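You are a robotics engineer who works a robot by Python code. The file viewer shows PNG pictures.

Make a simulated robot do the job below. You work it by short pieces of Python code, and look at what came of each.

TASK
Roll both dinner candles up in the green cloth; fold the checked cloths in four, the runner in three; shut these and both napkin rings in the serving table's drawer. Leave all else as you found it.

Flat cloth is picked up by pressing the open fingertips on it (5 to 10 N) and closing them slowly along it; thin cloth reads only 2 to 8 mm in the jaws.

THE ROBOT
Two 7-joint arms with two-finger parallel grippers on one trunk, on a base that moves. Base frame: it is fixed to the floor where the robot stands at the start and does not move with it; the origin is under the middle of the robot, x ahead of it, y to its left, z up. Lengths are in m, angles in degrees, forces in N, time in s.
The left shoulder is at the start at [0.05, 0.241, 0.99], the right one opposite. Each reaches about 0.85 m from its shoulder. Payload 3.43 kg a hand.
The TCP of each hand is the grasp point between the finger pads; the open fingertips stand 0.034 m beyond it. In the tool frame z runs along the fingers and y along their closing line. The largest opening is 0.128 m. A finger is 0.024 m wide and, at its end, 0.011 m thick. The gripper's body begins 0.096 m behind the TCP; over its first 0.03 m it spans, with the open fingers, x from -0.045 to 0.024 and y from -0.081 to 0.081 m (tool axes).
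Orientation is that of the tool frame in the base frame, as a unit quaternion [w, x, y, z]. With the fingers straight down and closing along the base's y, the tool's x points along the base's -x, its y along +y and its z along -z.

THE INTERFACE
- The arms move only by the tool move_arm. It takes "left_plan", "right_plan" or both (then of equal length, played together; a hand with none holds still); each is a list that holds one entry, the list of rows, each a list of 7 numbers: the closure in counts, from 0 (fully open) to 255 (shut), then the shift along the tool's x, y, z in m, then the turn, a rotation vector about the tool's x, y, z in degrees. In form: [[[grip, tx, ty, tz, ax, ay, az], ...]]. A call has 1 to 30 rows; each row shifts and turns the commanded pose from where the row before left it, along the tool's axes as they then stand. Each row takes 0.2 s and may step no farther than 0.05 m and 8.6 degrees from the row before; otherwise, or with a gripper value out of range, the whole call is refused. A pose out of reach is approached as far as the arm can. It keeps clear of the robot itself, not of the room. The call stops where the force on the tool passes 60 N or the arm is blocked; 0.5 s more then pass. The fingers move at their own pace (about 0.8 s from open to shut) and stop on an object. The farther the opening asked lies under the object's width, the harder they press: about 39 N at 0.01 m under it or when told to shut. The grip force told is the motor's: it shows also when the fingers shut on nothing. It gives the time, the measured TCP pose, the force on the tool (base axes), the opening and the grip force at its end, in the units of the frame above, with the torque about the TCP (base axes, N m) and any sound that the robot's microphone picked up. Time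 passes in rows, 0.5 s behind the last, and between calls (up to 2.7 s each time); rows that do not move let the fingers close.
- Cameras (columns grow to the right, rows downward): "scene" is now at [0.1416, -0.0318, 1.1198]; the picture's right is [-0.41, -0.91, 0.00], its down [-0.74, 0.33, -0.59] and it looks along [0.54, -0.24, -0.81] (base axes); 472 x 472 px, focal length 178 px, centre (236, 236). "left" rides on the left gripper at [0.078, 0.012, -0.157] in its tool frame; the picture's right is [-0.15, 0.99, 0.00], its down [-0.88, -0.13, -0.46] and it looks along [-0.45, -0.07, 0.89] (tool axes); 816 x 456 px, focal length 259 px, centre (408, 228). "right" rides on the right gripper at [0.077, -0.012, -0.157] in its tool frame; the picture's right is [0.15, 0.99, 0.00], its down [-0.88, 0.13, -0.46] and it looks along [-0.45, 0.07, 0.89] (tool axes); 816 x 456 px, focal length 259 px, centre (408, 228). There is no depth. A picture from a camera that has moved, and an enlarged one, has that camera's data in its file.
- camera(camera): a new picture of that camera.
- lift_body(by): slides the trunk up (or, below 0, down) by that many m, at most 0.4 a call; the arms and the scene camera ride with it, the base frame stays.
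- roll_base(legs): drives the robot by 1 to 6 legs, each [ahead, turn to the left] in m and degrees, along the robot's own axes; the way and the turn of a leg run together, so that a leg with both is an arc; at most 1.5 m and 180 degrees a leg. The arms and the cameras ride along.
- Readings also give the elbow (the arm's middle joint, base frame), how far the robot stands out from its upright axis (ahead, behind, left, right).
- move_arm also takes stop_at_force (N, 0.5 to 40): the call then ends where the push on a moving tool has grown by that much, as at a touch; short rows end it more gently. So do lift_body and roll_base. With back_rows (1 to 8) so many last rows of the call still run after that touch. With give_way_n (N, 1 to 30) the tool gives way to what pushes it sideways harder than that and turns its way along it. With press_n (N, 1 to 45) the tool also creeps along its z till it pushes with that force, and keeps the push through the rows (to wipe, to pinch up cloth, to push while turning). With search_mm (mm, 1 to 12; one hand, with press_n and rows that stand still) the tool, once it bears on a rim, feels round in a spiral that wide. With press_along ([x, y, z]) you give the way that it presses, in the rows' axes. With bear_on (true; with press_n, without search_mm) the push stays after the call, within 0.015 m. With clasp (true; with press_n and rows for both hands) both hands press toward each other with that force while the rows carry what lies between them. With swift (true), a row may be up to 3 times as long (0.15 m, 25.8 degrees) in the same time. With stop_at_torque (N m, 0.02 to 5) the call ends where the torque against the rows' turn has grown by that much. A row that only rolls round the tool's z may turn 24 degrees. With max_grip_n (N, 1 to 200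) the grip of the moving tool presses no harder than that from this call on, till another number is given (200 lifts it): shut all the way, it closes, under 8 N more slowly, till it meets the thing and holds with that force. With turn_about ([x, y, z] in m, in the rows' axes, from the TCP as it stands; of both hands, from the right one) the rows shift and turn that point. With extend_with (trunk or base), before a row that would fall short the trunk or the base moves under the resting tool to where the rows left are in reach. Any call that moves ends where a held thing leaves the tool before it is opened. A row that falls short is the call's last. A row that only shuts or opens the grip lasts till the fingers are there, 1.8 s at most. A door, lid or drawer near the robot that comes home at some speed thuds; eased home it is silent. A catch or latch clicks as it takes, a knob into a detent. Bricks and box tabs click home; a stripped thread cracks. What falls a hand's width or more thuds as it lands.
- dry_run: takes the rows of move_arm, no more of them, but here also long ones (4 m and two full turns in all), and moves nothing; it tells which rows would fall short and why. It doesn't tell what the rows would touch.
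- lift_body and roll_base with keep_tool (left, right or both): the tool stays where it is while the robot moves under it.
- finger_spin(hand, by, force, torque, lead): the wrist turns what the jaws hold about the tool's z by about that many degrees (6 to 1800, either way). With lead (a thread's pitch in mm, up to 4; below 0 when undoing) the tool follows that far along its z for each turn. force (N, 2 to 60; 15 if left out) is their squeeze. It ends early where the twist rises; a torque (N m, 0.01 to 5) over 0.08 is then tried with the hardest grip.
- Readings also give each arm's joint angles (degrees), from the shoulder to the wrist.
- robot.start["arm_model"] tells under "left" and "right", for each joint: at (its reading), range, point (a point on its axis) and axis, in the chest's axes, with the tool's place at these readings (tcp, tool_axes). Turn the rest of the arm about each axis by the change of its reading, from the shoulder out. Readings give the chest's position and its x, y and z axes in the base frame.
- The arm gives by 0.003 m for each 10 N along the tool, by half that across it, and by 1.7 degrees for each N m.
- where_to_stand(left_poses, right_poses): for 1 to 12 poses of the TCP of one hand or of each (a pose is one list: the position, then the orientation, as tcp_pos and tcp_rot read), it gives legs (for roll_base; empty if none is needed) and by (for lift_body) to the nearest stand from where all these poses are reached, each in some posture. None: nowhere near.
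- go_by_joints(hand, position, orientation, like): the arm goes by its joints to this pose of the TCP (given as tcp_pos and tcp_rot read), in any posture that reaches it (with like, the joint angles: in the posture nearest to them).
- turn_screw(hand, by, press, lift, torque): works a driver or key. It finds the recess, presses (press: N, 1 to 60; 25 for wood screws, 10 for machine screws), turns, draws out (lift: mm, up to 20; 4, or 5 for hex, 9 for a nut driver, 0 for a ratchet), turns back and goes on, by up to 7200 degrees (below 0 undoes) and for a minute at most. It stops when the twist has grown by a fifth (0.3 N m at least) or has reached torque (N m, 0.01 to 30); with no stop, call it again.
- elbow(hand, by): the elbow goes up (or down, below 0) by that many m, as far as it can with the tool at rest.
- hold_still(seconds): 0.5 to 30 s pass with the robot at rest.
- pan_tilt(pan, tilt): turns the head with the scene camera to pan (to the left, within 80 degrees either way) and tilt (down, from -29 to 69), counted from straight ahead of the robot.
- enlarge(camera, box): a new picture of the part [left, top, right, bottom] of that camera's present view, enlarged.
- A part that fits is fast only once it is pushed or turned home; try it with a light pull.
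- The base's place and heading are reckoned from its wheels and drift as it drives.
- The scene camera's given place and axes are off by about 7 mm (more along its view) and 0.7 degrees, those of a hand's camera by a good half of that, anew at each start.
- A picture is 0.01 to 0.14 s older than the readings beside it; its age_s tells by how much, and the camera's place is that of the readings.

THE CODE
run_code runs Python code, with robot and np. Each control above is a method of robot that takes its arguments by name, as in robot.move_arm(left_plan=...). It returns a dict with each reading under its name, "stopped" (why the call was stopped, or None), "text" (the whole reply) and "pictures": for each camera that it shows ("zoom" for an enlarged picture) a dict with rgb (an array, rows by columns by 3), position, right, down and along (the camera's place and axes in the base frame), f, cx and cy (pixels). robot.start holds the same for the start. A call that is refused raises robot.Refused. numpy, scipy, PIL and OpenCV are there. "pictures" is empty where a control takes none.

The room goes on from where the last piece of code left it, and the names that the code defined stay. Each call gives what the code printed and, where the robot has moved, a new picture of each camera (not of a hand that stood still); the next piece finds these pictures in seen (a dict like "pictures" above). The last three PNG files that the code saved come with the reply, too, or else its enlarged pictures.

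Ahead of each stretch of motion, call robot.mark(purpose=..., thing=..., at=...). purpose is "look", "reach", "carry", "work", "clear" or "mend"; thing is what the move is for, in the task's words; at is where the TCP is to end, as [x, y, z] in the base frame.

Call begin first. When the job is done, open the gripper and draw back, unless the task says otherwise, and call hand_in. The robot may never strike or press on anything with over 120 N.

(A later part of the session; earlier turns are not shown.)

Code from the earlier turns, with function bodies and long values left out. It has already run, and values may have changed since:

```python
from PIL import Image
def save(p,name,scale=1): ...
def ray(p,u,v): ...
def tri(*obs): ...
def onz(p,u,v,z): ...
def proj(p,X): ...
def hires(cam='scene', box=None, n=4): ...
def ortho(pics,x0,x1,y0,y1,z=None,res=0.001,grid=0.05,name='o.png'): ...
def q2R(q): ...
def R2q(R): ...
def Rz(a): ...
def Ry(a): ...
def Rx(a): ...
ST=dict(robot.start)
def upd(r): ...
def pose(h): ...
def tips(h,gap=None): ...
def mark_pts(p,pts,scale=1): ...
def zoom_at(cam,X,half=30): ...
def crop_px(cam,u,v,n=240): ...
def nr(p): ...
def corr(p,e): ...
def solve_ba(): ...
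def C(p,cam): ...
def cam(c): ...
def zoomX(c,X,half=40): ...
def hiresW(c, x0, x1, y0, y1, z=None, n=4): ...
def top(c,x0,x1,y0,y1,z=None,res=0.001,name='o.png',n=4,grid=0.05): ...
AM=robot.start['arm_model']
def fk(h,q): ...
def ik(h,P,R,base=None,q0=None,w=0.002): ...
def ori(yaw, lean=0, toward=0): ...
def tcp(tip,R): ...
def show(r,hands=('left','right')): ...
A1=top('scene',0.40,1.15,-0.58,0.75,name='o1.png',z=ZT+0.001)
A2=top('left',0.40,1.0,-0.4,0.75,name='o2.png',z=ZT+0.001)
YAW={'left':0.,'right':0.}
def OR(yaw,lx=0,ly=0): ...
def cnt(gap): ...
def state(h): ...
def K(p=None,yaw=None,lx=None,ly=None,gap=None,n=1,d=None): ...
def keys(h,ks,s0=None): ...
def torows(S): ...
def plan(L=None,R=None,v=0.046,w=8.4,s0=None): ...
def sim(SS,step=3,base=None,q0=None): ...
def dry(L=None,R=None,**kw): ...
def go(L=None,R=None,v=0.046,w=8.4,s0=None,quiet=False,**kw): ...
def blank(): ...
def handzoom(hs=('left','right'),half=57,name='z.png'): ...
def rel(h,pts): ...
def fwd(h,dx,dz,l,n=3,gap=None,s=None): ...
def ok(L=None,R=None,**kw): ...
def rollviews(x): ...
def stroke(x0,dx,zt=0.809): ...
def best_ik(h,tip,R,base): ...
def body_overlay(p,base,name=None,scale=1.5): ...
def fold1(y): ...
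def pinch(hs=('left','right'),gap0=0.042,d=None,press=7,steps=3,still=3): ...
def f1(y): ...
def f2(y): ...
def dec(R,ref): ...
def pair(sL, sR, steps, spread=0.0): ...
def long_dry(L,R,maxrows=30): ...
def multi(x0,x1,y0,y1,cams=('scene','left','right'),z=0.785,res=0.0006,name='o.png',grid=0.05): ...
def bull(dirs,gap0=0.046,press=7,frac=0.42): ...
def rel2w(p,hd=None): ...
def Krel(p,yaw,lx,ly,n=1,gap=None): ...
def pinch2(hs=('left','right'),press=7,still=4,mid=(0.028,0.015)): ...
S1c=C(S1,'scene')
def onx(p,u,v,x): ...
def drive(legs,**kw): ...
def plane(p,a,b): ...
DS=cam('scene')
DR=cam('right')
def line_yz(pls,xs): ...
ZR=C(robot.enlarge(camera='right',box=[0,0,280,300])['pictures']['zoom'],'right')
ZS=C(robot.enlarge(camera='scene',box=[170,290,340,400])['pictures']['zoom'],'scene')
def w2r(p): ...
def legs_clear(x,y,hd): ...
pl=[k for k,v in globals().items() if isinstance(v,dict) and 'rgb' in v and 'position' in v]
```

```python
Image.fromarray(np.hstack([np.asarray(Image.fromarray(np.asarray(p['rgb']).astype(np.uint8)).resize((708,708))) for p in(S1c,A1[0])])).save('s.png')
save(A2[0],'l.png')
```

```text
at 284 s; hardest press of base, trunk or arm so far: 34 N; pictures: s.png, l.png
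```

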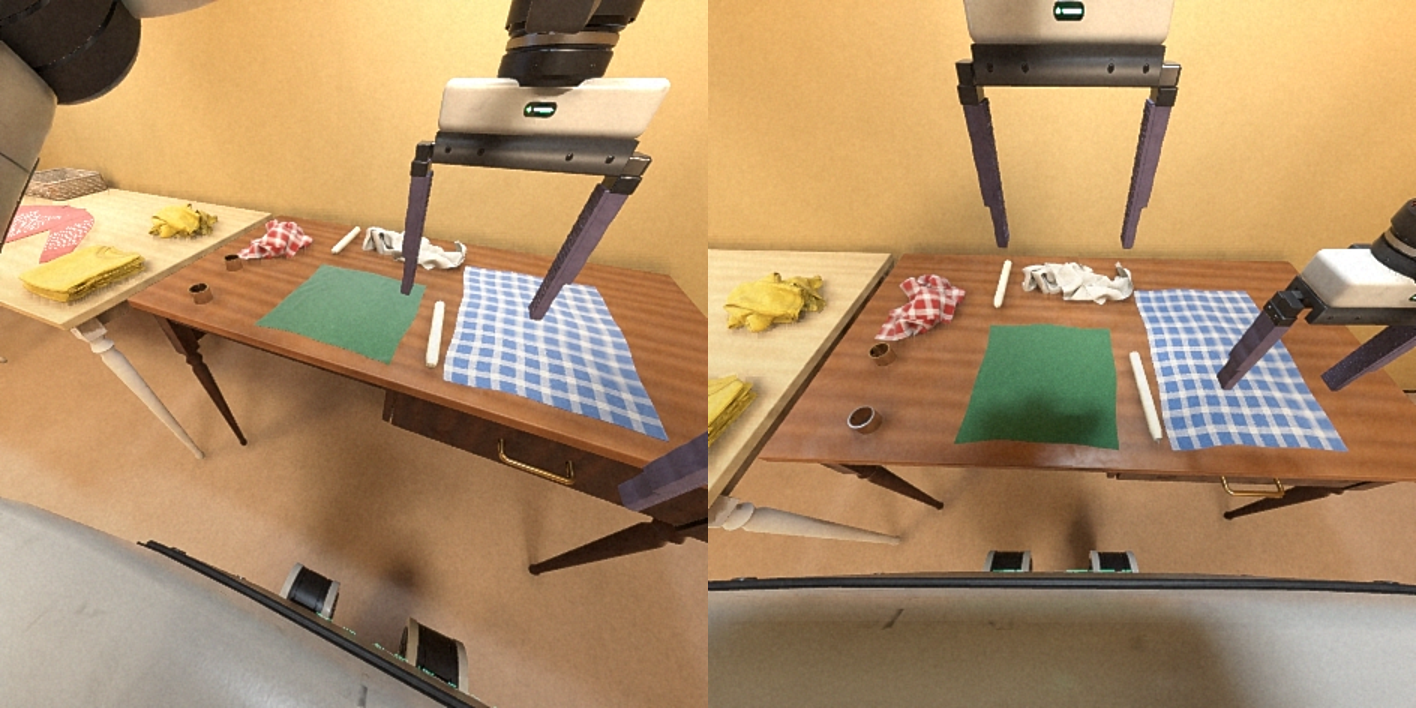

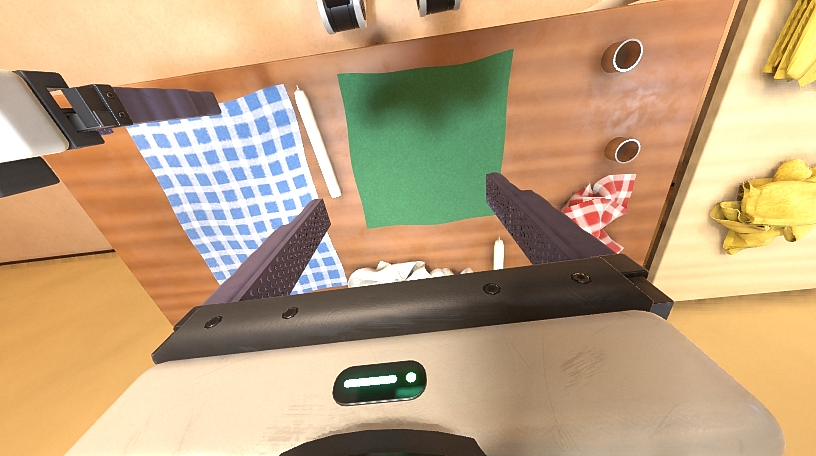

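```python
base=(0.24,0.322,-21,1.13)
print(legs_clear(*base[:3]))
for z in(0.781,0.97):
    R=OR(86,0,20);print('L',ik('left',tcp([0.635,-0.012,z],R),R,base,[87,50,-80,100,-89,88,-7]))
    R=OR(-274,0,-18);print('R',best_ik('right',[0.618,-0.215,z],R,base))
R=OR(-270,0,0);print('roll',best_ik('right',[0.5,0.215,0.78],R,base),best_ik('right',[0.5,0.215,0.93],R,base))
R=OR(-362,0,0);print('roll in',best_ik('right',[0.3,-0.36,0.63],R,base),best_ik('right',[0.3,-0.25,0.85],R,base))
h0=np.radians(-61);h1=np.radians(base[2])
A=np.array([[-np.cos(h0),np.cos(h1)],[-np.sin(h0),np.sin(h1)]]);d=np.linalg.solve(A,[base[0]-0.2157,base[1]-0.2875]);print(d)
robot.mark(purpose='mend',thing='stand clear of the open drawer',at=[0.62,0.0,0.94])
r=drive([[-float(d[0]),0],[0,40],[float(d[1]),0]])
print(state('left').round(3),state('right').round(3))
```

```text
(0.043, -0.013)
L (array([  76.,   -5.,  -89.,   68., -105.,   67.,    0.]), 0.0, array([0.64, 0.38, 1.06]))
R (0.0, [88, 44, -108, 50, -61, 80, 73])
L (array([ 95.,  -5., -79.,  68., -91.,  82.,   1.]), 0.0, array([0.64, 0.37, 1.16]))
R (0.0, [107, 44, -106, 49, -61, 100, 79])
roll (0.01, [129, -12, -136, 120, -66, 30, 170]) (0.0, [122, 13, -102, 121, -65, 71, 169])
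roll in (0.0, [84, 84, -132, 76, -76, 44, 148]) (0.0, [98, 110, -98, 119, -93, 91, 170])
[0.06365534 0.05908513]
t 287.3 stopped: None
hardest press of base, trunk or arm so far: 34 N | stops so far: 1
[0.2409, 0.3233, -20.0] [0.2417, 0.3258, 1.1308] [0.54, 0.28, 0.53, 0.49]
[  0.767   0.349   0.899 100.507  -2.023   9.591 183.   ] [ 6.13000e-01 -1.40000e-02  9.09000e-01 -1.33301e+02 -9.12600e+00
 -1.44000e+00  1.83000e+02]
at 287 s; hardest press of base, trunk or arm so far: 34 N; pictures: scene, right, left
```

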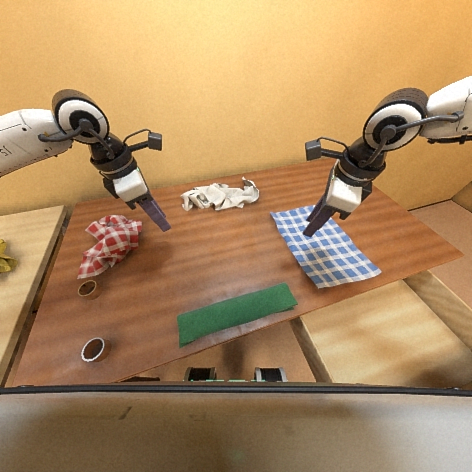

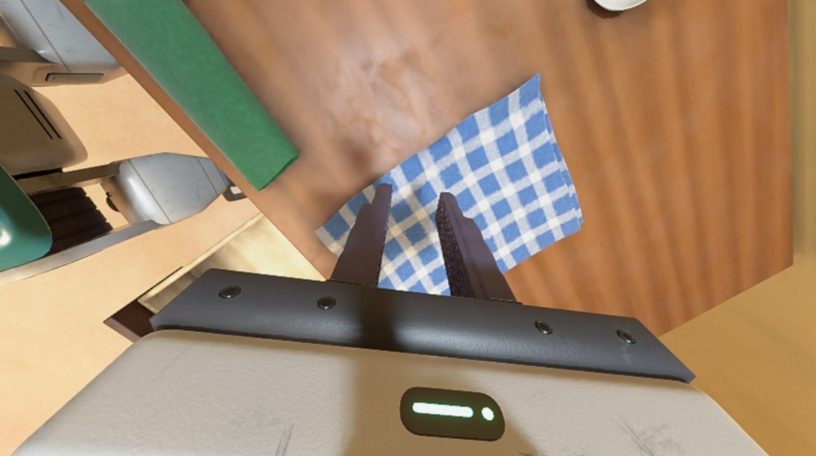

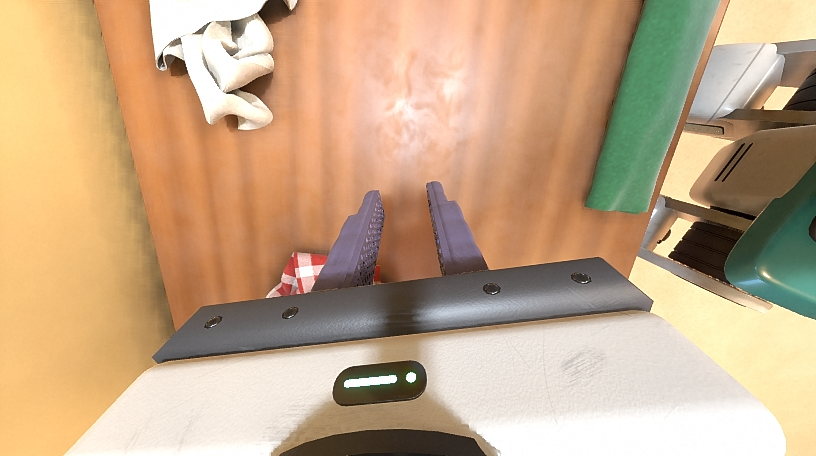

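```python
multi(0.40,0.60,0.02,0.42,cams=('scene','left','right'),z=0.795,res=0.0008,name='o.png')
ps=top('scene',0.10,0.50,-0.52,0.12,z=0.725,res=0.001,name='o2.png')
```

```text
at 287 s; hardest press of base, trunk or arm so far: 34 N; pictures: o.png, o2.png
```

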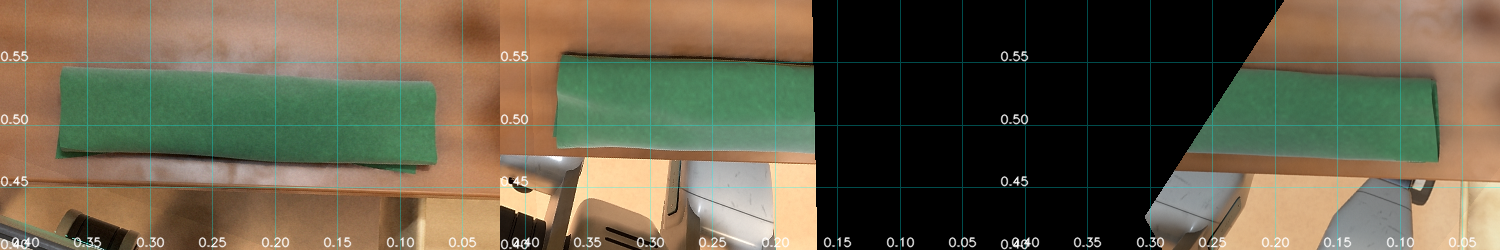

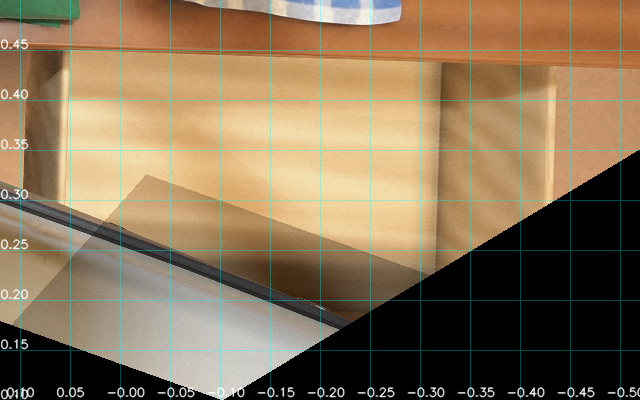

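```python
def P7(tip,yaw,lx=0,ly=0):
    R=OR(yaw,lx,ly);return [float(v) for v in tcp(tip,R)]+[float(v) for v in R2q(R)]
q=[110,20,-110,110,-70,60,0]
for tip,yaw in(([0.52,0.19,0.92],-92),([0.511,0.222,0.783],-92),([0.511,0.2,0.92],-92),([0.42,0.0,0.92],-100),([0.3,-0.22,0.88],-120),([0.29,-0.27,0.70],-130),([0.30,-0.31,0.67],-180),([0.31,-0.36,0.632],-182)):
    R=OR(yaw,0,0);q,e,el=ik('right',tcp(tip,R),R,None,q);print(tip,yaw,q,e,el)
print(robot.where_to_stand(right_poses=[P7([0.52,0.19,0.92],-92),P7([0.511,0.222,0.783],-92),P7([0.3,-0.22,0.88],-120),P7([0.31,-0.36,0.632],-182)])['text'])
```

```text
[0.52, 0.19, 0.92] -92 [ 119.   19. -105.  121.  -68.   73.  -13.] 0.0 [ 0.43 -0.08  1.27]
[0.511, 0.222, 0.783] -92 [ 104.    7. -117.  119.  -90.   61.    0.] 0.0 [ 0.48 -0.04  1.2 ]
[0.511, 0.2, 0.92] -92 [ 117.   18. -102.  122.  -69.   75.   -9.] 0.0 [ 0.44 -0.08  1.26]
[0.42, 0.0, 0.92] -100 [ 121.   69. -107.  142.  -74.   89.  -29.] 0.01 [ 0.22 -0.22  1.19]
[0.3, -0.22, 0.88] -120 [ 112.  114. -101.  125.  -92.  102.  -68.] 0.0 [ 0.01 -0.16  1.09]
[0.29, -0.27, 0.7] -130 [ 106.  108. -132.  107. -103.   66.  -66.] 0.0 [ 0.03 -0.17  1.1 ]
[0.3, -0.31, 0.67] -180 [ 106.   98. -140.   94.  -95.   56.  -22.] 0.0 [ 0.08 -0.2   1.11]
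[0.31, -0.36, 0.632] -182 [  92.   83. -141.   75.  -73.   43.  -33.] 0.0 [ 0.15 -0.22  1.12]
legs: []
by: -0.1
at 287 s; hardest press of base, trunk or arm so far: 34 N; pictures: scene
```

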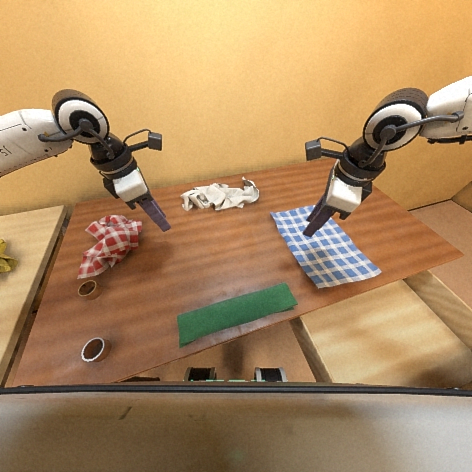

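```python
def wts(L=None,R=None):
    kw={}
    if L: kw['left_poses']=[P7(*a) for a in L]
    if R: kw['right_poses']=[P7(*a) for a in R]
    return robot.where_to_stand(**kw)['text'].replace('\n',' ')
for a in [([0.52,0.19,0.92],-92),([0.511,0.222,0.783],-92),([0.511,0.222,0.783],-92,0,-10),([0.511,0.2,0.783],-92),([0.3,-0.22,0.88],-120),([0.29,-0.27,0.70],-130),([0.31,-0.36,0.632],-182),([0.31,-0.36,0.632],-182,0,10),([0.31,-0.36,0.645],-182),([0.31,-0.36,0.632],-182,-8,0)]:
    print(a,wts(R=[a]))
blank()
```

```text
([0.52, 0.19, 0.92], -92) legs: [] by: 0.0
([0.511, 0.222, 0.783], -92) legs: [] by: 0.0
([0.511, 0.222, 0.783], -92, 0, -10) legs: [] by: 0.0
([0.511, 0.2, 0.783], -92) legs: [] by: 0.0
([0.3, -0.22, 0.88], -120) legs: [] by: 0.0
([0.29, -0.27, 0.7], -130) legs: [] by: 0.0
([0.31, -0.36, 0.632], -182) legs: [] by: -0.1
([0.31, -0.36, 0.632], -182, 0, 10) legs: [] by: 0.0
([0.31, -0.36, 0.645], -182) legs: [] by: -0.1
([0.31, -0.36, 0.632], -182, -8, 0) legs: [] by: -0.1
at 287 s; hardest press of base, trunk or arm so far: 34 N; pictures: scene, blank.png
```

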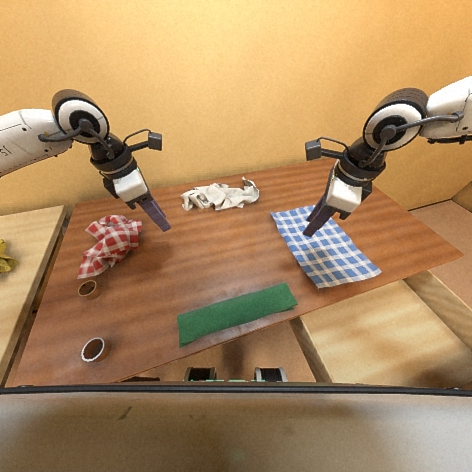

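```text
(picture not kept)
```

```python
tip=[0.512,0.205,0.90];R=OR(-92,0,0)
robot.mark(purpose='reach',thing='candles rolled in the green cloth',at=[0.511,0.222,0.817])
try:
    r=robot.go_by_joints(hand='right',position=[float(v) for v in tcp(tip,R)],orientation=[float(v) for v in R2q(R)],like=[112,15,-108,121,-75,70,-8])
    upd(r);YAW['right']=-92;show(r,('right',));print(state('right').round(3))
except robot.Refused as e: print('refused',e)
```

```text
refused it found no way there; nothing moved
at 287 s; hardest press of base, trunk or arm so far: 34 N; pictures: scene
```

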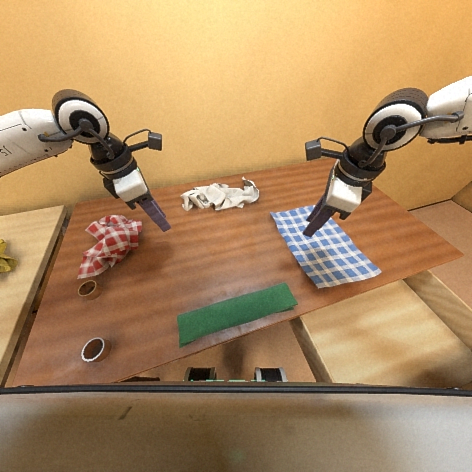

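```python
qc=np.array(ST['right_joint angles']);hd=ST['robot x, y, heading'][2];ch=np.array(ST['chest position'])
def fkw(h,q):
    p,R,pts,_=fk(h,q);B=Rz(ST['robot x, y, heading'][2]);c=np.array(ST['chest position']);return B@p+c,B@R,pts@B.T+c
p0=fkw('right',qc)[0];print(p0,pose('right')[0])
res=[]
for a in(0.30,0.35,0.40):
  for b in(-0.25,-0.32,-0.38,-0.45):
    for z in(0.92,0.98,1.04):
      for q1 in(100,125,150):
        tip=rel2w([a,b,z]);R=OR(-110,0,0)
        q,e,el=ik('right',tcp(tip,R),R,None,[q1,60,-q1+10,125,-70,80,-30],w=0.004)
        if e>0.05: continue
        P=np.array([fkw('right',qc+(q-qc)*t)[0] for t in np.linspace(0,1,21)])
        u=P[-1]-P[0];s=np.clip((P-P[0])@u/(u@u),0,1);dev=np.linalg.norm(P-P[0]-np.outer(s,u),axis=1).max()
        sink=min(P[0,2],P[-1,2])-P[:,2].min()
        res.append((round(max(dev/0.2,sink/0.05),2),a,b,z,q.astype(int).tolist(),round(dev,3),round(sink,3)))
for x in sorted(res)[:14]: print(x)
print([ (np.round(AM['right']['axis'][i],2).tolist(),AM['right']['at'][i]) for i in range(3)])
```

```text
[ 0.60693683 -0.01556444  0.94306404] [ 0.6073 -0.0148  0.9426]
(np.float64(0.32), 0.3, -0.45, 1.04, [28, 105, -2, 113, -67, 108, -68], np.float64(0.064), np.float64(0.0))
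(np.float64(0.39), 0.35, -0.45, 0.98, [107, 86, -85, 110, -81, 110, -65], np.float64(0.078), np.float64(0.0))
(np.float64(0.41), 0.35, -0.45, 0.98, [132, 86, -111, 110, -80, 109, -66], np.float64(0.083), np.float64(0.0))
(np.float64(0.44), 0.4, -0.45, 0.98, [153, 72, -144, 100, -73, 95, -70], np.float64(0.089), np.float64(0.005))
(np.float64(0.45), 0.35, -0.45, 0.98, [158, 85, -138, 110, -79, 106, -66], np.float64(0.091), np.float64(0.0))
(np.float64(0.45), 0.35, -0.45, 1.04, [153, 80, -126, 104, -74, 113, -66], np.float64(0.09), np.float64(0.0))
(np.float64(0.45), 0.35, -0.45, 1.04, [153, 80, -126, 104, -74, 113, -66], np.float64(0.09), np.float64(0.0))
(np.float64(0.45), 0.4, -0.45, 0.98, [108, 78, -89, 100, -83, 108, -68], np.float64(0.09), np.float64(0.0))
(np.float64(0.46), 0.35, -0.45, 1.04, [163, 78, -138, 104, -72, 111, -67], np.float64(0.092), np.float64(0.0))
(np.float64(0.47), 0.35, -0.38, 0.98, [108, 81, -86, 117, -77, 108, -51], np.float64(0.094), np.float64(0.0))
(np.float64(0.47), 0.4, -0.45, 0.98, [131, 77, -116, 100, -79, 103, -68], np.float64(0.095), np.float64(0.0))
(np.float64(0.5), 0.3, -0.45, 0.98, [106, 95, -81, 118, -79, 112, -64], np.float64(0.1), np.float64(0.0))
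(np.float64(0.51), 0.4, -0.45, 0.92, [102, 81, -93, 103, -86, 99, -68], np.float64(0.101), np.float64(0.008))
(np.float64(0.52), 0.3, -0.45, 0.98, [113, 95, -88, 118, -79, 113, -64], np.float64(0.104), np.float64(0.0))
[([0.0, -1.0, 0.0], 119.23), ([0.49, 0.0, -0.87], 68.18), ([0.32, -0.93, 0.18], -99.62)]
at 287 s; hardest press of base, trunk or arm so far: 34 N; pictures: none, as the robot has not moved
```

```python
for x in sorted([x for x in res if x[0]<0.95 and x[4][0]>90],key=lambda x:(-x[2],x[0]))[:16]: print(x)
```

```text
(np.float64(0.83), 0.3, -0.25, 0.98, [112, 67, -87, 134, -67, 101, -21], np.float64(0.167), np.float64(0.0))
(np.float64(0.84), 0.3, -0.25, 1.04, [119, 63, -83, 127, -58, 107, -20], np.float64(0.169), np.float64(0.0))
(np.float64(0.87), 0.35, -0.25, 0.98, [111, 62, -89, 124, -71, 100, -26], np.float64(0.175), np.float64(0.0))
(np.float64(0.88), 0.3, -0.25, 1.04, [141, 63, -107, 127, -55, 99, -26], np.float64(0.177), np.float64(0.0))
(np.float64(0.89), 0.3, -0.25, 0.92, [105, 69, -92, 138, -77, 94, -21], np.float64(0.179), np.float64(0.001))
(np.float64(0.89), 0.35, -0.25, 0.98, [132, 60, -113, 124, -66, 91, -30], np.float64(0.177), np.float64(0.0))
(np.float64(0.89), 0.35, -0.25, 0.98, [148, 54, -133, 124, -60, 81, -35], np.float64(0.178), np.float64(0.0))
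(np.float64(0.89), 0.35, -0.25, 1.04, [117, 59, -86, 118, -64, 107, -27], np.float64(0.178), np.float64(0.0))
(np.float64(0.9), 0.3, -0.25, 0.98, [135, 65, -111, 134, -63, 92, -25], np.float64(0.18), np.float64(0.0))
(np.float64(0.91), 0.3, -0.25, 0.98, [155, 59, -134, 134, -59, 82, -30], np.float64(0.181), np.float64(0.0))
(np.float64(0.91), 0.3, -0.25, 1.04, [160, 57, -129, 127, -50, 90, -33], np.float64(0.182), np.float64(0.0))
(np.float64(0.91), 0.35, -0.25, 1.04, [137, 58, -109, 118, -59, 98, -32], np.float64(0.183), np.float64(0.0))
(np.float64(0.91), 0.4, -0.25, 0.98, [142, 49, -132, 113, -60, 80, -41], np.float64(0.182), np.float64(0.0))
(np.float64(0.92), 0.35, -0.25, 0.92, [104, 64, -94, 127, -79, 93, -26], np.float64(0.183), np.float64(0.011))
(np.float64(0.92), 0.35, -0.25, 0.92, [142, 54, -137, 127, -68, 73, -32], np.float64(0.183), np.float64(0.004))
(np.float64(0.92), 0.35, -0.25, 1.04, [153, 52, -129, 118, -53, 89, -38], np.float64(0.185), np.float64(0.0))
at 287 s; hardest press of base, trunk or arm so far: 34 N; pictures: none, as the robot has not moved
```

```python
tip=rel2w([0.32,-0.25,0.975]);R=OR(-104,0,0)
q,e,el=ik('right',tcp(tip,R),R,None,[112,65,-90,130,-68,100,-21]);print(np.round(tip,3),q,e)
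robot.mark(purpose='mend',thing='right arm back to its usual posture',at=[float(v) for v in tcp(tip,R)])
try:
    r=robot.go_by_joints(hand='right',position=[float(v) for v in tcp(tip,R)],orientation=[float(v) for v in R2q(R)],like=[float(v) for v in q])
    upd(r);YAW['right']=-104;show(r,('right',));print(state('right').round(3))
except robot.Refused as e: print('refused',e)
```

```text
[ 0.457 -0.019  0.975] [112.  65. -89. 130. -69. 100. -29.] 0.0
t 293.1 stopped: None
right tip [ 0.4567 -0.019   0.9753] z [-0.  0. -1.] F [0.0, 0.0, -1.4] gap 0.0355 gf 0.1 q [116, 65, -94, 130, -68, 98, -30]
hardest press of base, trunk or arm so far: 34 N | stops so far: 1
[ 4.57000e-01 -1.90000e-02  9.75000e-01 -1.03898e+02  1.61000e-01
 -2.00000e-02  1.83000e+02]
at 293 s; hardest press of base, trunk or arm so far: 34 N; pictures: scene, right
```

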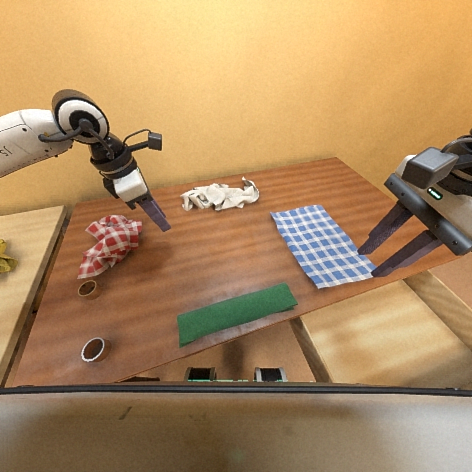

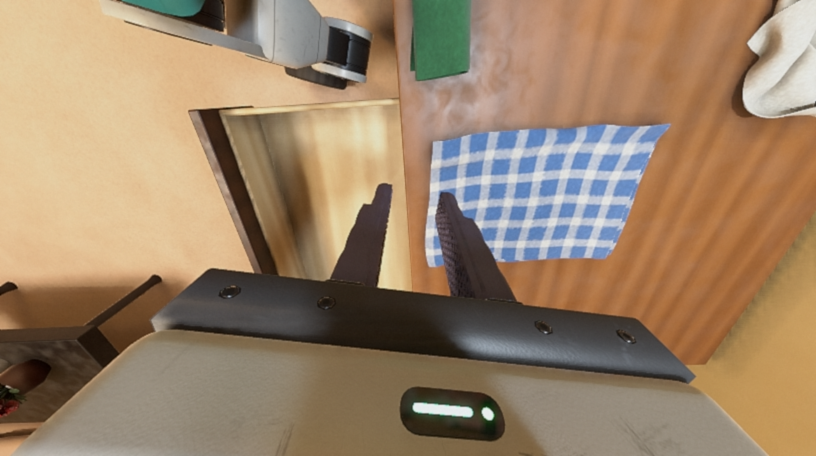

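```python
robot.mark(purpose='reach',thing='candles rolled in the green cloth',at=[0.511,0.222,0.8165])
Rk=[K([0.511,0.205,0.865],yaw=-92,lx=0,ly=0,gap=0.1,n=6),K([0.511,0.222,0.815],n=2),K([0.511,0.222,0.7828],n=3)]
if ok(None,Rk):
    go(None,Rk)
    handzoom(('right',),half=110)
```

```text
t 296.2 stopped: None
right tip [0.5122 0.2224 0.7821] z [ 0. -0. -1.] F [-0.9, 0.4, -0.5] gap 0.0995 gf 0.1 q [94, 11, -109, 119, -95, 72, 0]
right joints allow a turn about the tool's z of: [170.0, -170.0] | hardest press of base, trunk or arm so far: 34 N | stops so far: 1
  err right [ 1.2  0.4 -0.7  0.1 -0.2  0. ] rows 13
at 296 s; hardest press of base, trunk or arm so far: 34 N; pictures: scene, right, z.png
```

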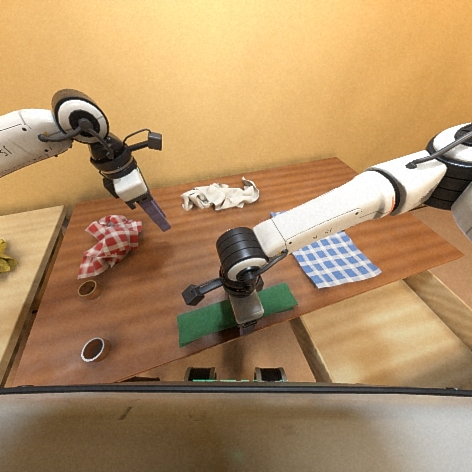

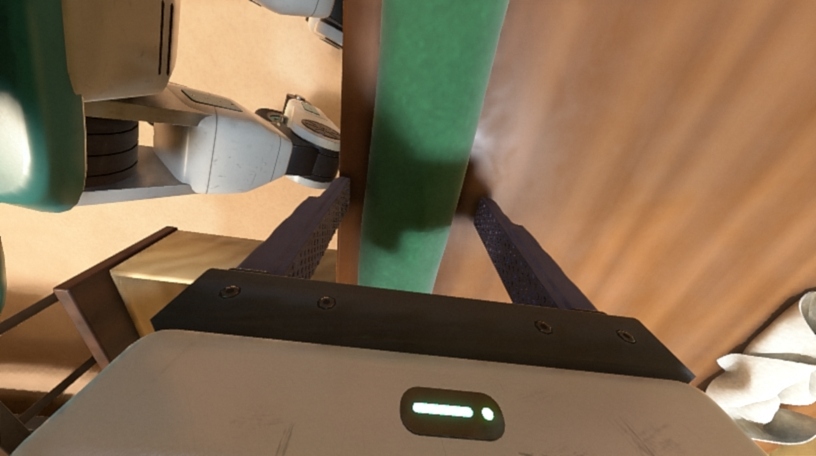

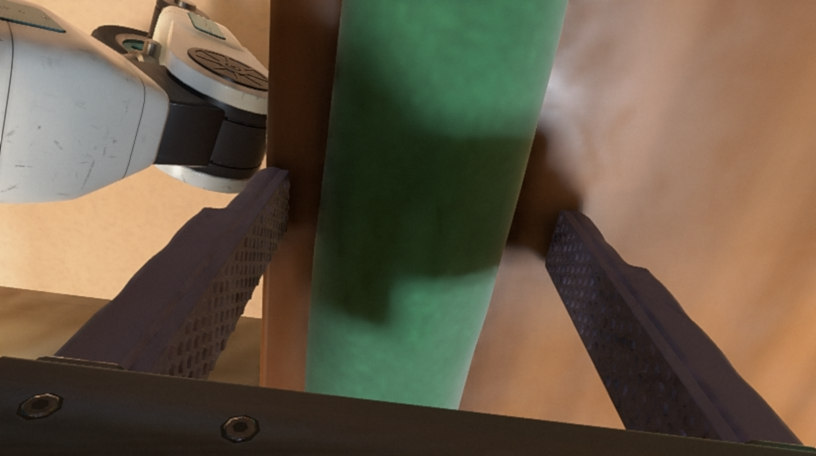

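```python
r=go(None,[K(gap=0.07,n=1),K(gap=0.04,n=4),K(n=2)],max_grip_n=12)
handzoom(('right',),half=110)
```

```text
t 300.7 stopped: None
right tip [0.5122 0.2225 0.7821] z [ 0. -0. -1.] F [-0.6, 0.3, -0.6] gap 0.0477 gf 10.7 q [94, 11, -109, 119, -95, 72, 0]
right joints allow a turn about the tool's z of: [170.0, -170.0] | hardest press of base, trunk or arm so far: 34 N | stops so far: 1
  err right [0.  0.1 0.  0.  0.  0. ] rows 7
at 301 s; hardest press of base, trunk or arm so far: 34 N; pictures: scene, right, z.png
```

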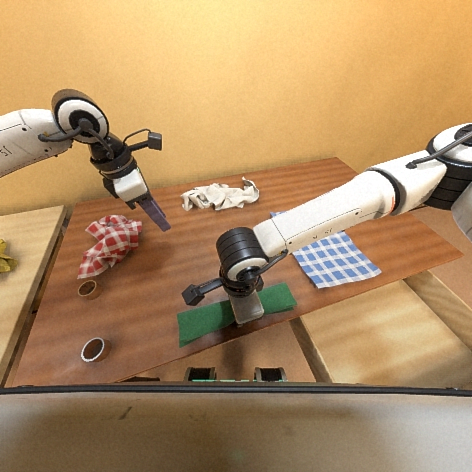

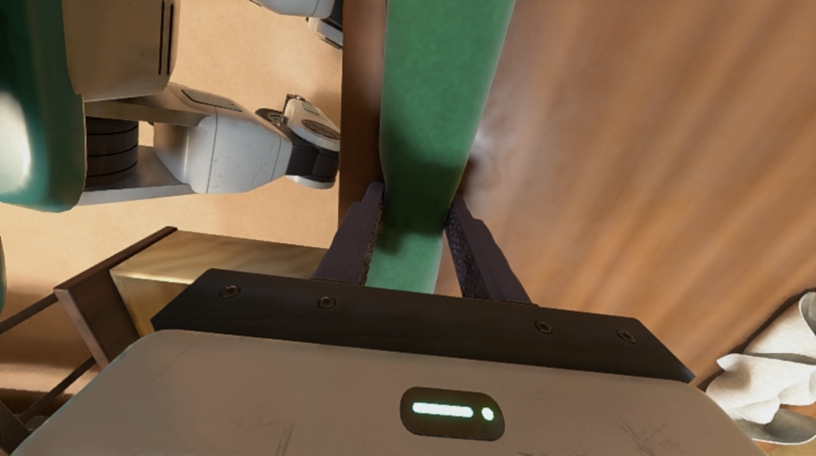

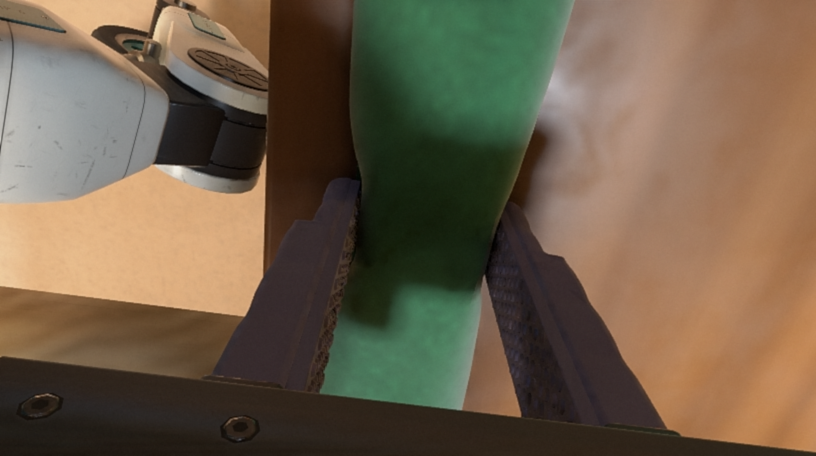

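```python
robot.mark(purpose='carry',thing='candles rolled in the green cloth',at=[0.305,-0.355,0.667])
Rk=[K([0.513,0.222,0.80],n=2),K([0.513,0.205,0.875],n=4)]
if ok(None,Rk):
    go(None,Rk)
    p,R=pose('right')
    a=zoomX('scene',p+0.034*R[:,2],80);b=zoomX('left',p+0.034*R[:,2],120)
    save(a,'s.png',1.6);save(b,'l.png')
```

```text
t 302.4 stopped: None
right tip [0.5134 0.2046 0.8763] z [ 0.  0. -1.] F [-0.3, 0.5, -2.7] gap 0.0459 gf 10.6 q [104, 17, -99, 122, -81, 79, -5]
right joints allow a turn about the tool's z of: [180.0, -160.0] | hardest press of base, trunk or arm so far: 34 N | stops so far: 1
  err right [ 0.4 -0.4  1.3  0.  -0.1 -0.1] rows 6
at 304 s; hardest press of base, trunk or arm so far: 34 N; pictures: scene, right, s.png, l.png
```

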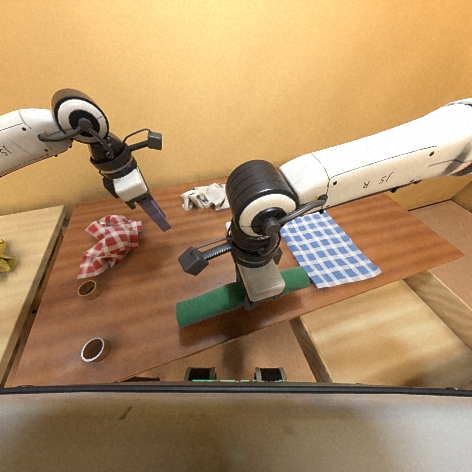

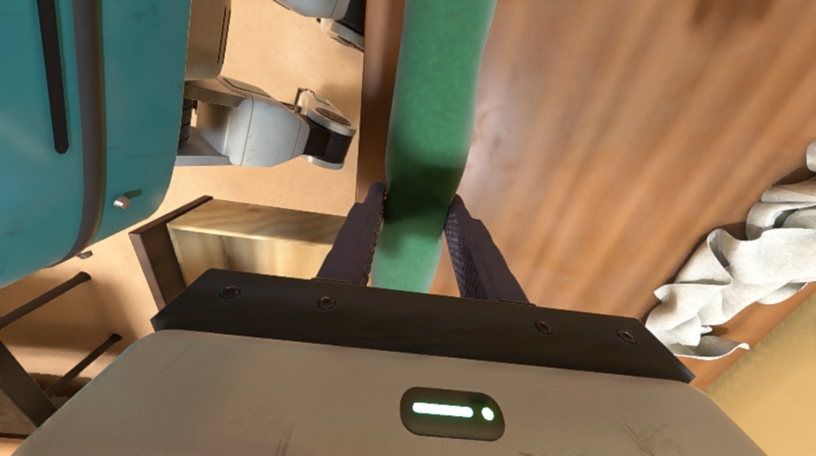

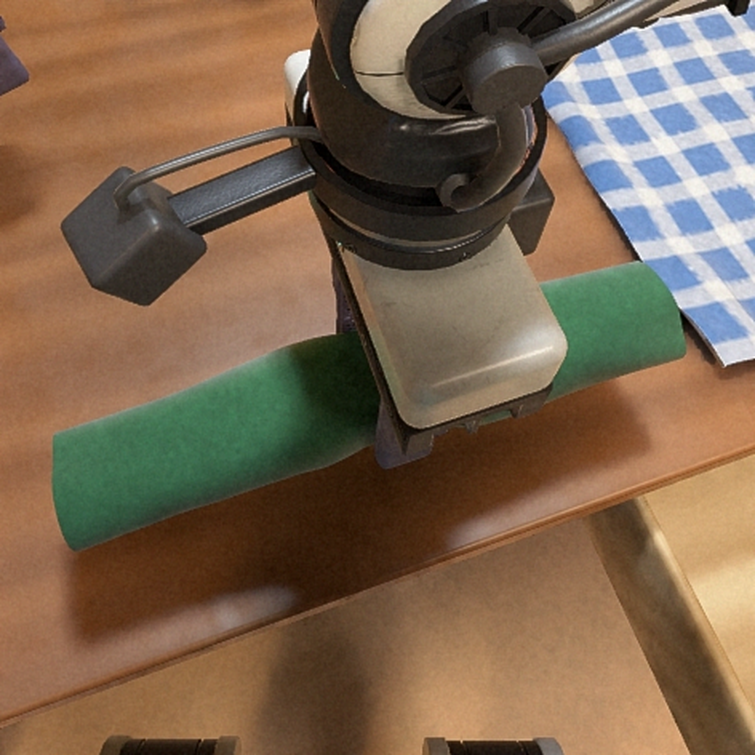

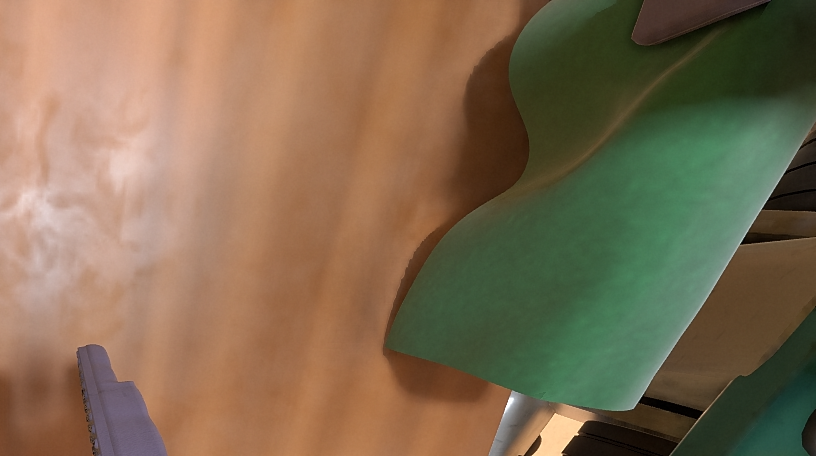

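```python
o,d=ray(b,385,348)
for x in(0.535,0.55,0.565): print(x,(o+d*(x-o[0])/d[0]).round(3))
print([onz(a,u,v,0.892).round(3) for u,v in((53,435),(75,548),(640,262),(685,355))])
L=cam('left');save(L,'l.png')
ZS2=C(robot.enlarge(camera='scene',box=[280,250,472,400])['pictures']['zoom'],'scene');save(ZS2,'s.png',2)
print(DR['position'],DS['position'])
```

```text
0.535 [0.535 0.347 0.759]
0.55 [0.55  0.345 0.782]
0.565 [0.565 0.342 0.805]
[array([0.438, 0.351, 0.892]), array([0.385, 0.348, 0.892]), array([ 0.401, -0.057,  0.892]), array([ 0.346, -0.036,  0.892])]
[ 0.31513695 -0.17034537  1.1013949 ] [0.29011469 0.15754107 1.26695372]
at 304 s; hardest press of base, trunk or arm so far: 34 N; pictures: l.png, s.png
```

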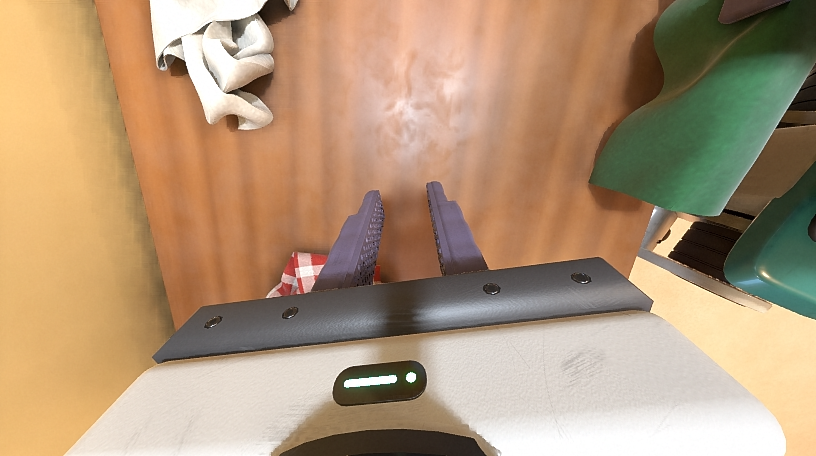

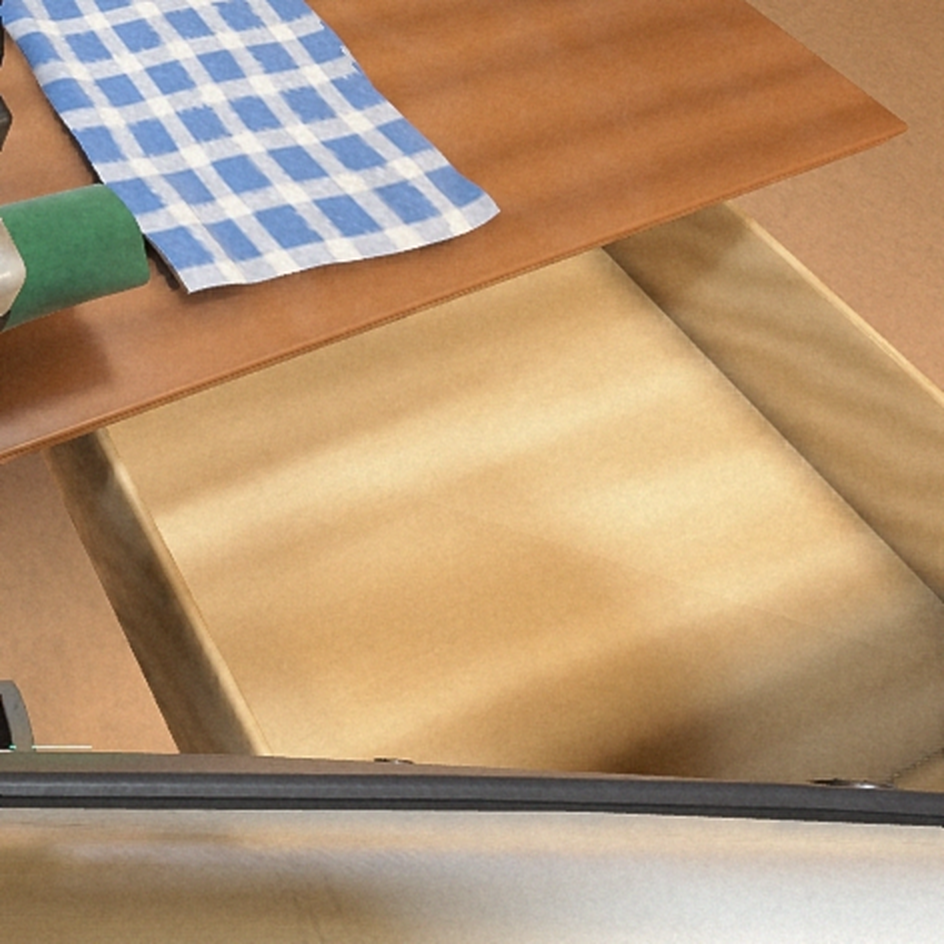

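```python
Rk=[K([0.505,0.13,0.925],yaw=-95,n=2),K([0.45,-0.08,0.93],yaw=-108,n=4),K([0.32,-0.235,0.89],yaw=-126,n=4),K([0.294,-0.25,0.83],yaw=-131,ly=3,n=3)]
if ok(None,Rk):
    go(None,Rk)
    multi(0.08,0.5,-0.5,0.0,cams=('scene','right'),z=0.752,res=0.0008)
```

```text
t 307.7 stopped: None
right tip [ 0.2927 -0.2499  0.8302] z [ 0.01 -0.05 -1.  ] F [1.0, 0.5, -0.9] gap 0.0459 gf 10.9 q [108, 116, -108, 122, -100, 92, -62]
right joints allow a turn about the tool's z of: [230.0, -110.0] | hardest press of base, trunk or arm so far: 34 N | stops so far: 1
  err right [-1.3  0.1  0.2  0.  -0.1 -0.1] rows 18
at 308 s; hardest press of base, trunk or arm so far: 34 N; pictures: scene, right, o.png
```

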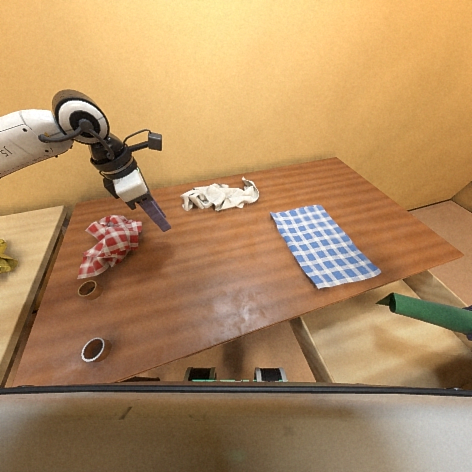

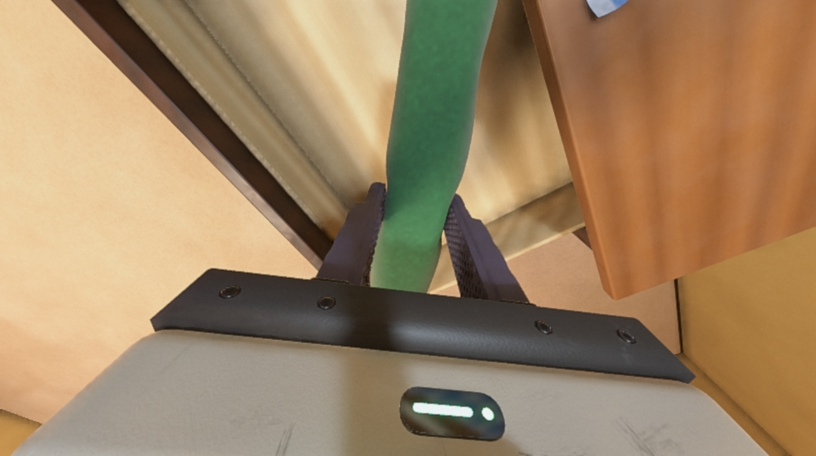

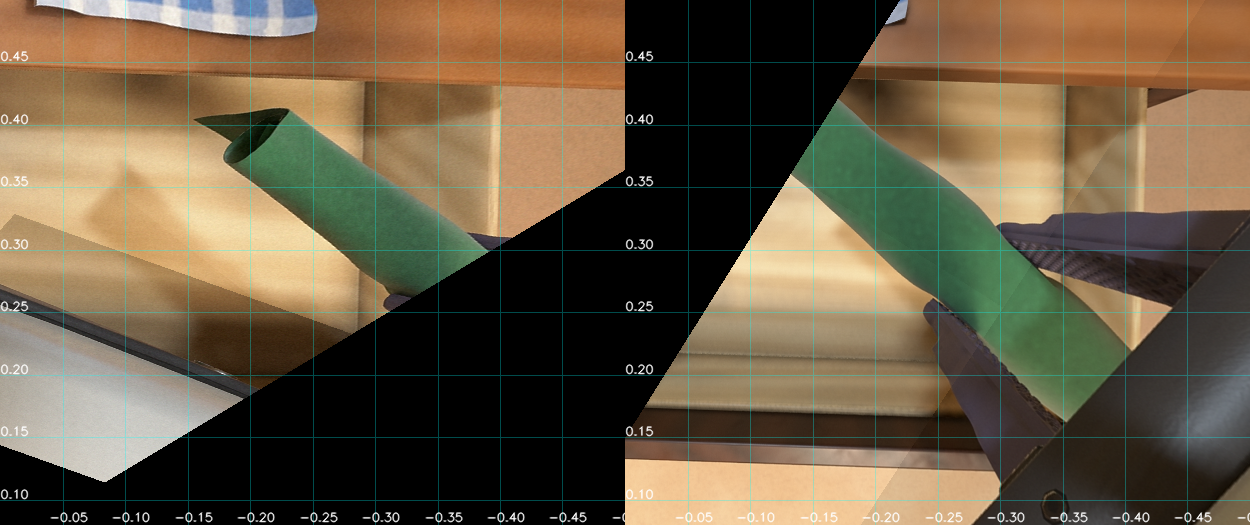

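```python
Rk=[K([0.293,-0.25,0.76],yaw=-128,ly=3,n=3),K([0.295,-0.253,0.714],yaw=-131,n=3),K([0.311,-0.26,0.709],yaw=-150,n=3),K([0.32,-0.272,0.704],yaw=-181,ly=5,n=4),K([0.32,-0.318,0.664],yaw=-182.5,ly=8,n=3),K([0.319,-0.352,0.637],yaw=-182.7,ly=8,n=3)]
if ok(None,Rk):
    go(None,Rk)
    p,R=pose('right');save(zoomX('scene',[0.33,-0.33,0.65],60),'s.png',1.6)
```

```text
t 312.6 stopped: None
right tip [ 0.3183 -0.3528  0.6376] z [ 0.   -0.14 -0.99] F [-1.2, 0.4, -2.2] gap 0.0459 gf 11.2 q [82, 88, -126, 87, -99, 43, -11]
right joints allow a turn about the tool's z of: [180.0, -160.0] | hardest press of base, trunk or arm so far: 34 N | stops so far: 1
  err right [-0.7 -0.8  0.6 -0.3  0.2  0.2] rows 20
at 313 s; hardest press of base, trunk or arm so far: 34 N; pictures: scene, right, s.png
```

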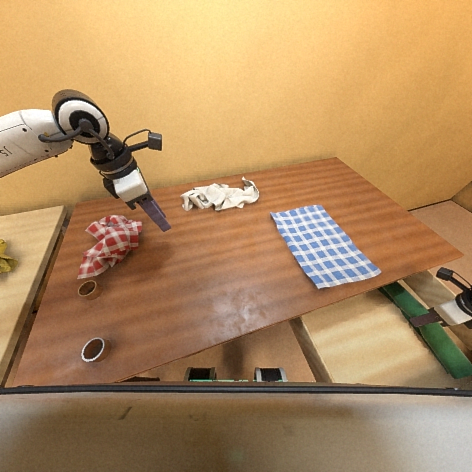

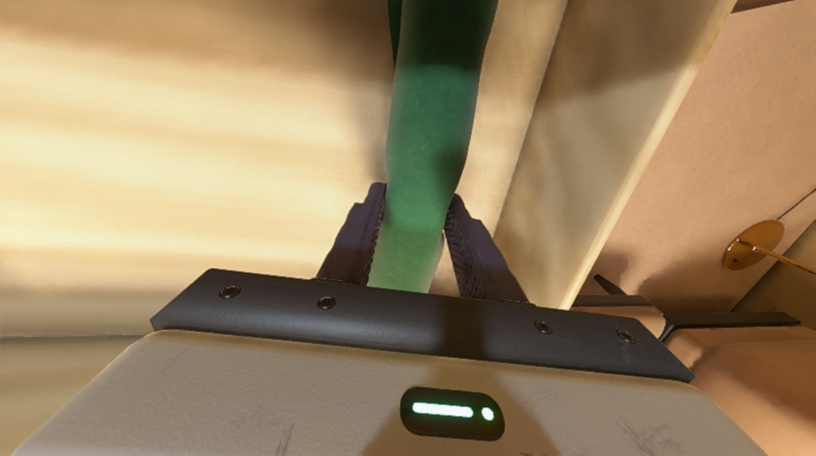

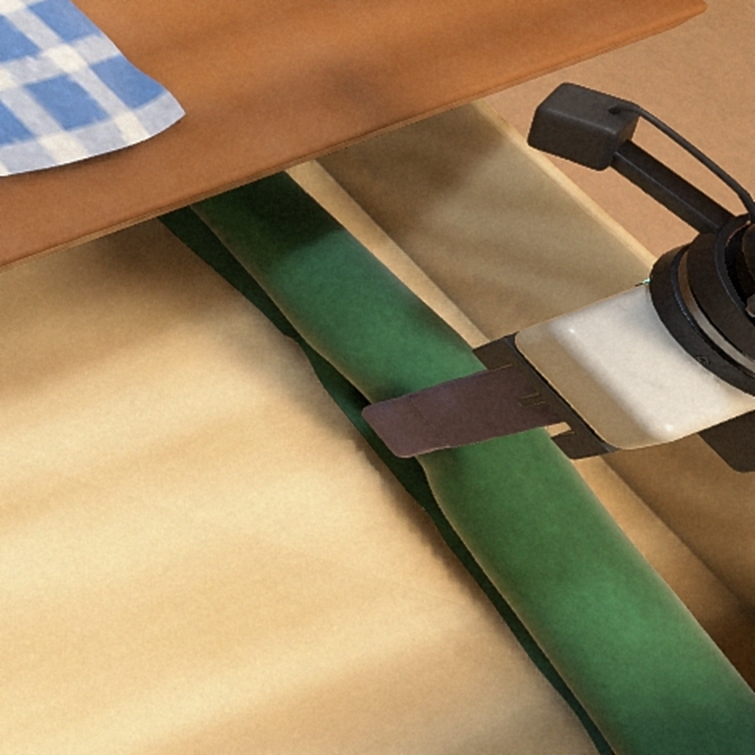

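```python
r=go(None,[K([0.319,-0.36,0.629],ly=6,n=2),K([0.319,-0.361,0.617],n=4)],stop_at_force=5)
```

```text
t 314.3 stopped: None
right tip [ 0.3187 -0.3608  0.6172] z [ 0.   -0.11 -0.99] F [-0.1, -0.4, 0.0] gap 0.0459 gf 11.0 q [78, 83, -127, 80, -89, 39, -18]
right joints allow a turn about the tool's z of: [190.0, -150.0] | hardest press of base, trunk or arm so far: 34 N | stops so far: 1
  err right [-0.3  0.2  0.2  0.   0.1  0.2] rows 6
at 314 s; hardest press of base, trunk or arm so far: 34 N; pictures: scene, right
```

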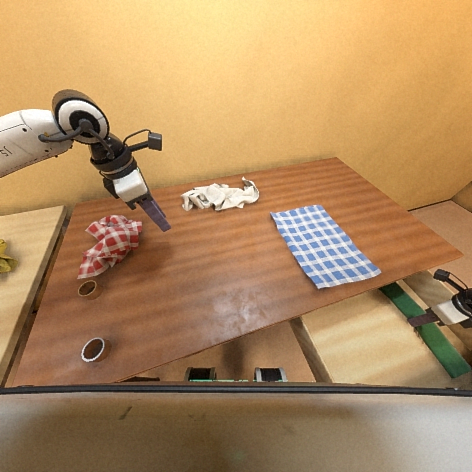

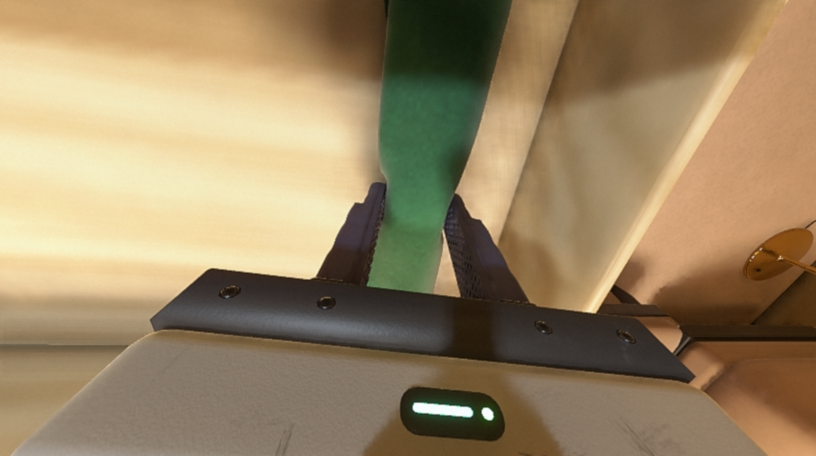

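```python
ps=top('scene',0.42,0.84,-0.28,0.06,z=0.782,res=0.0005,n=6)
```

```text
at 314 s; hardest press of base, trunk or arm so far: 34 N; pictures: o.png
```

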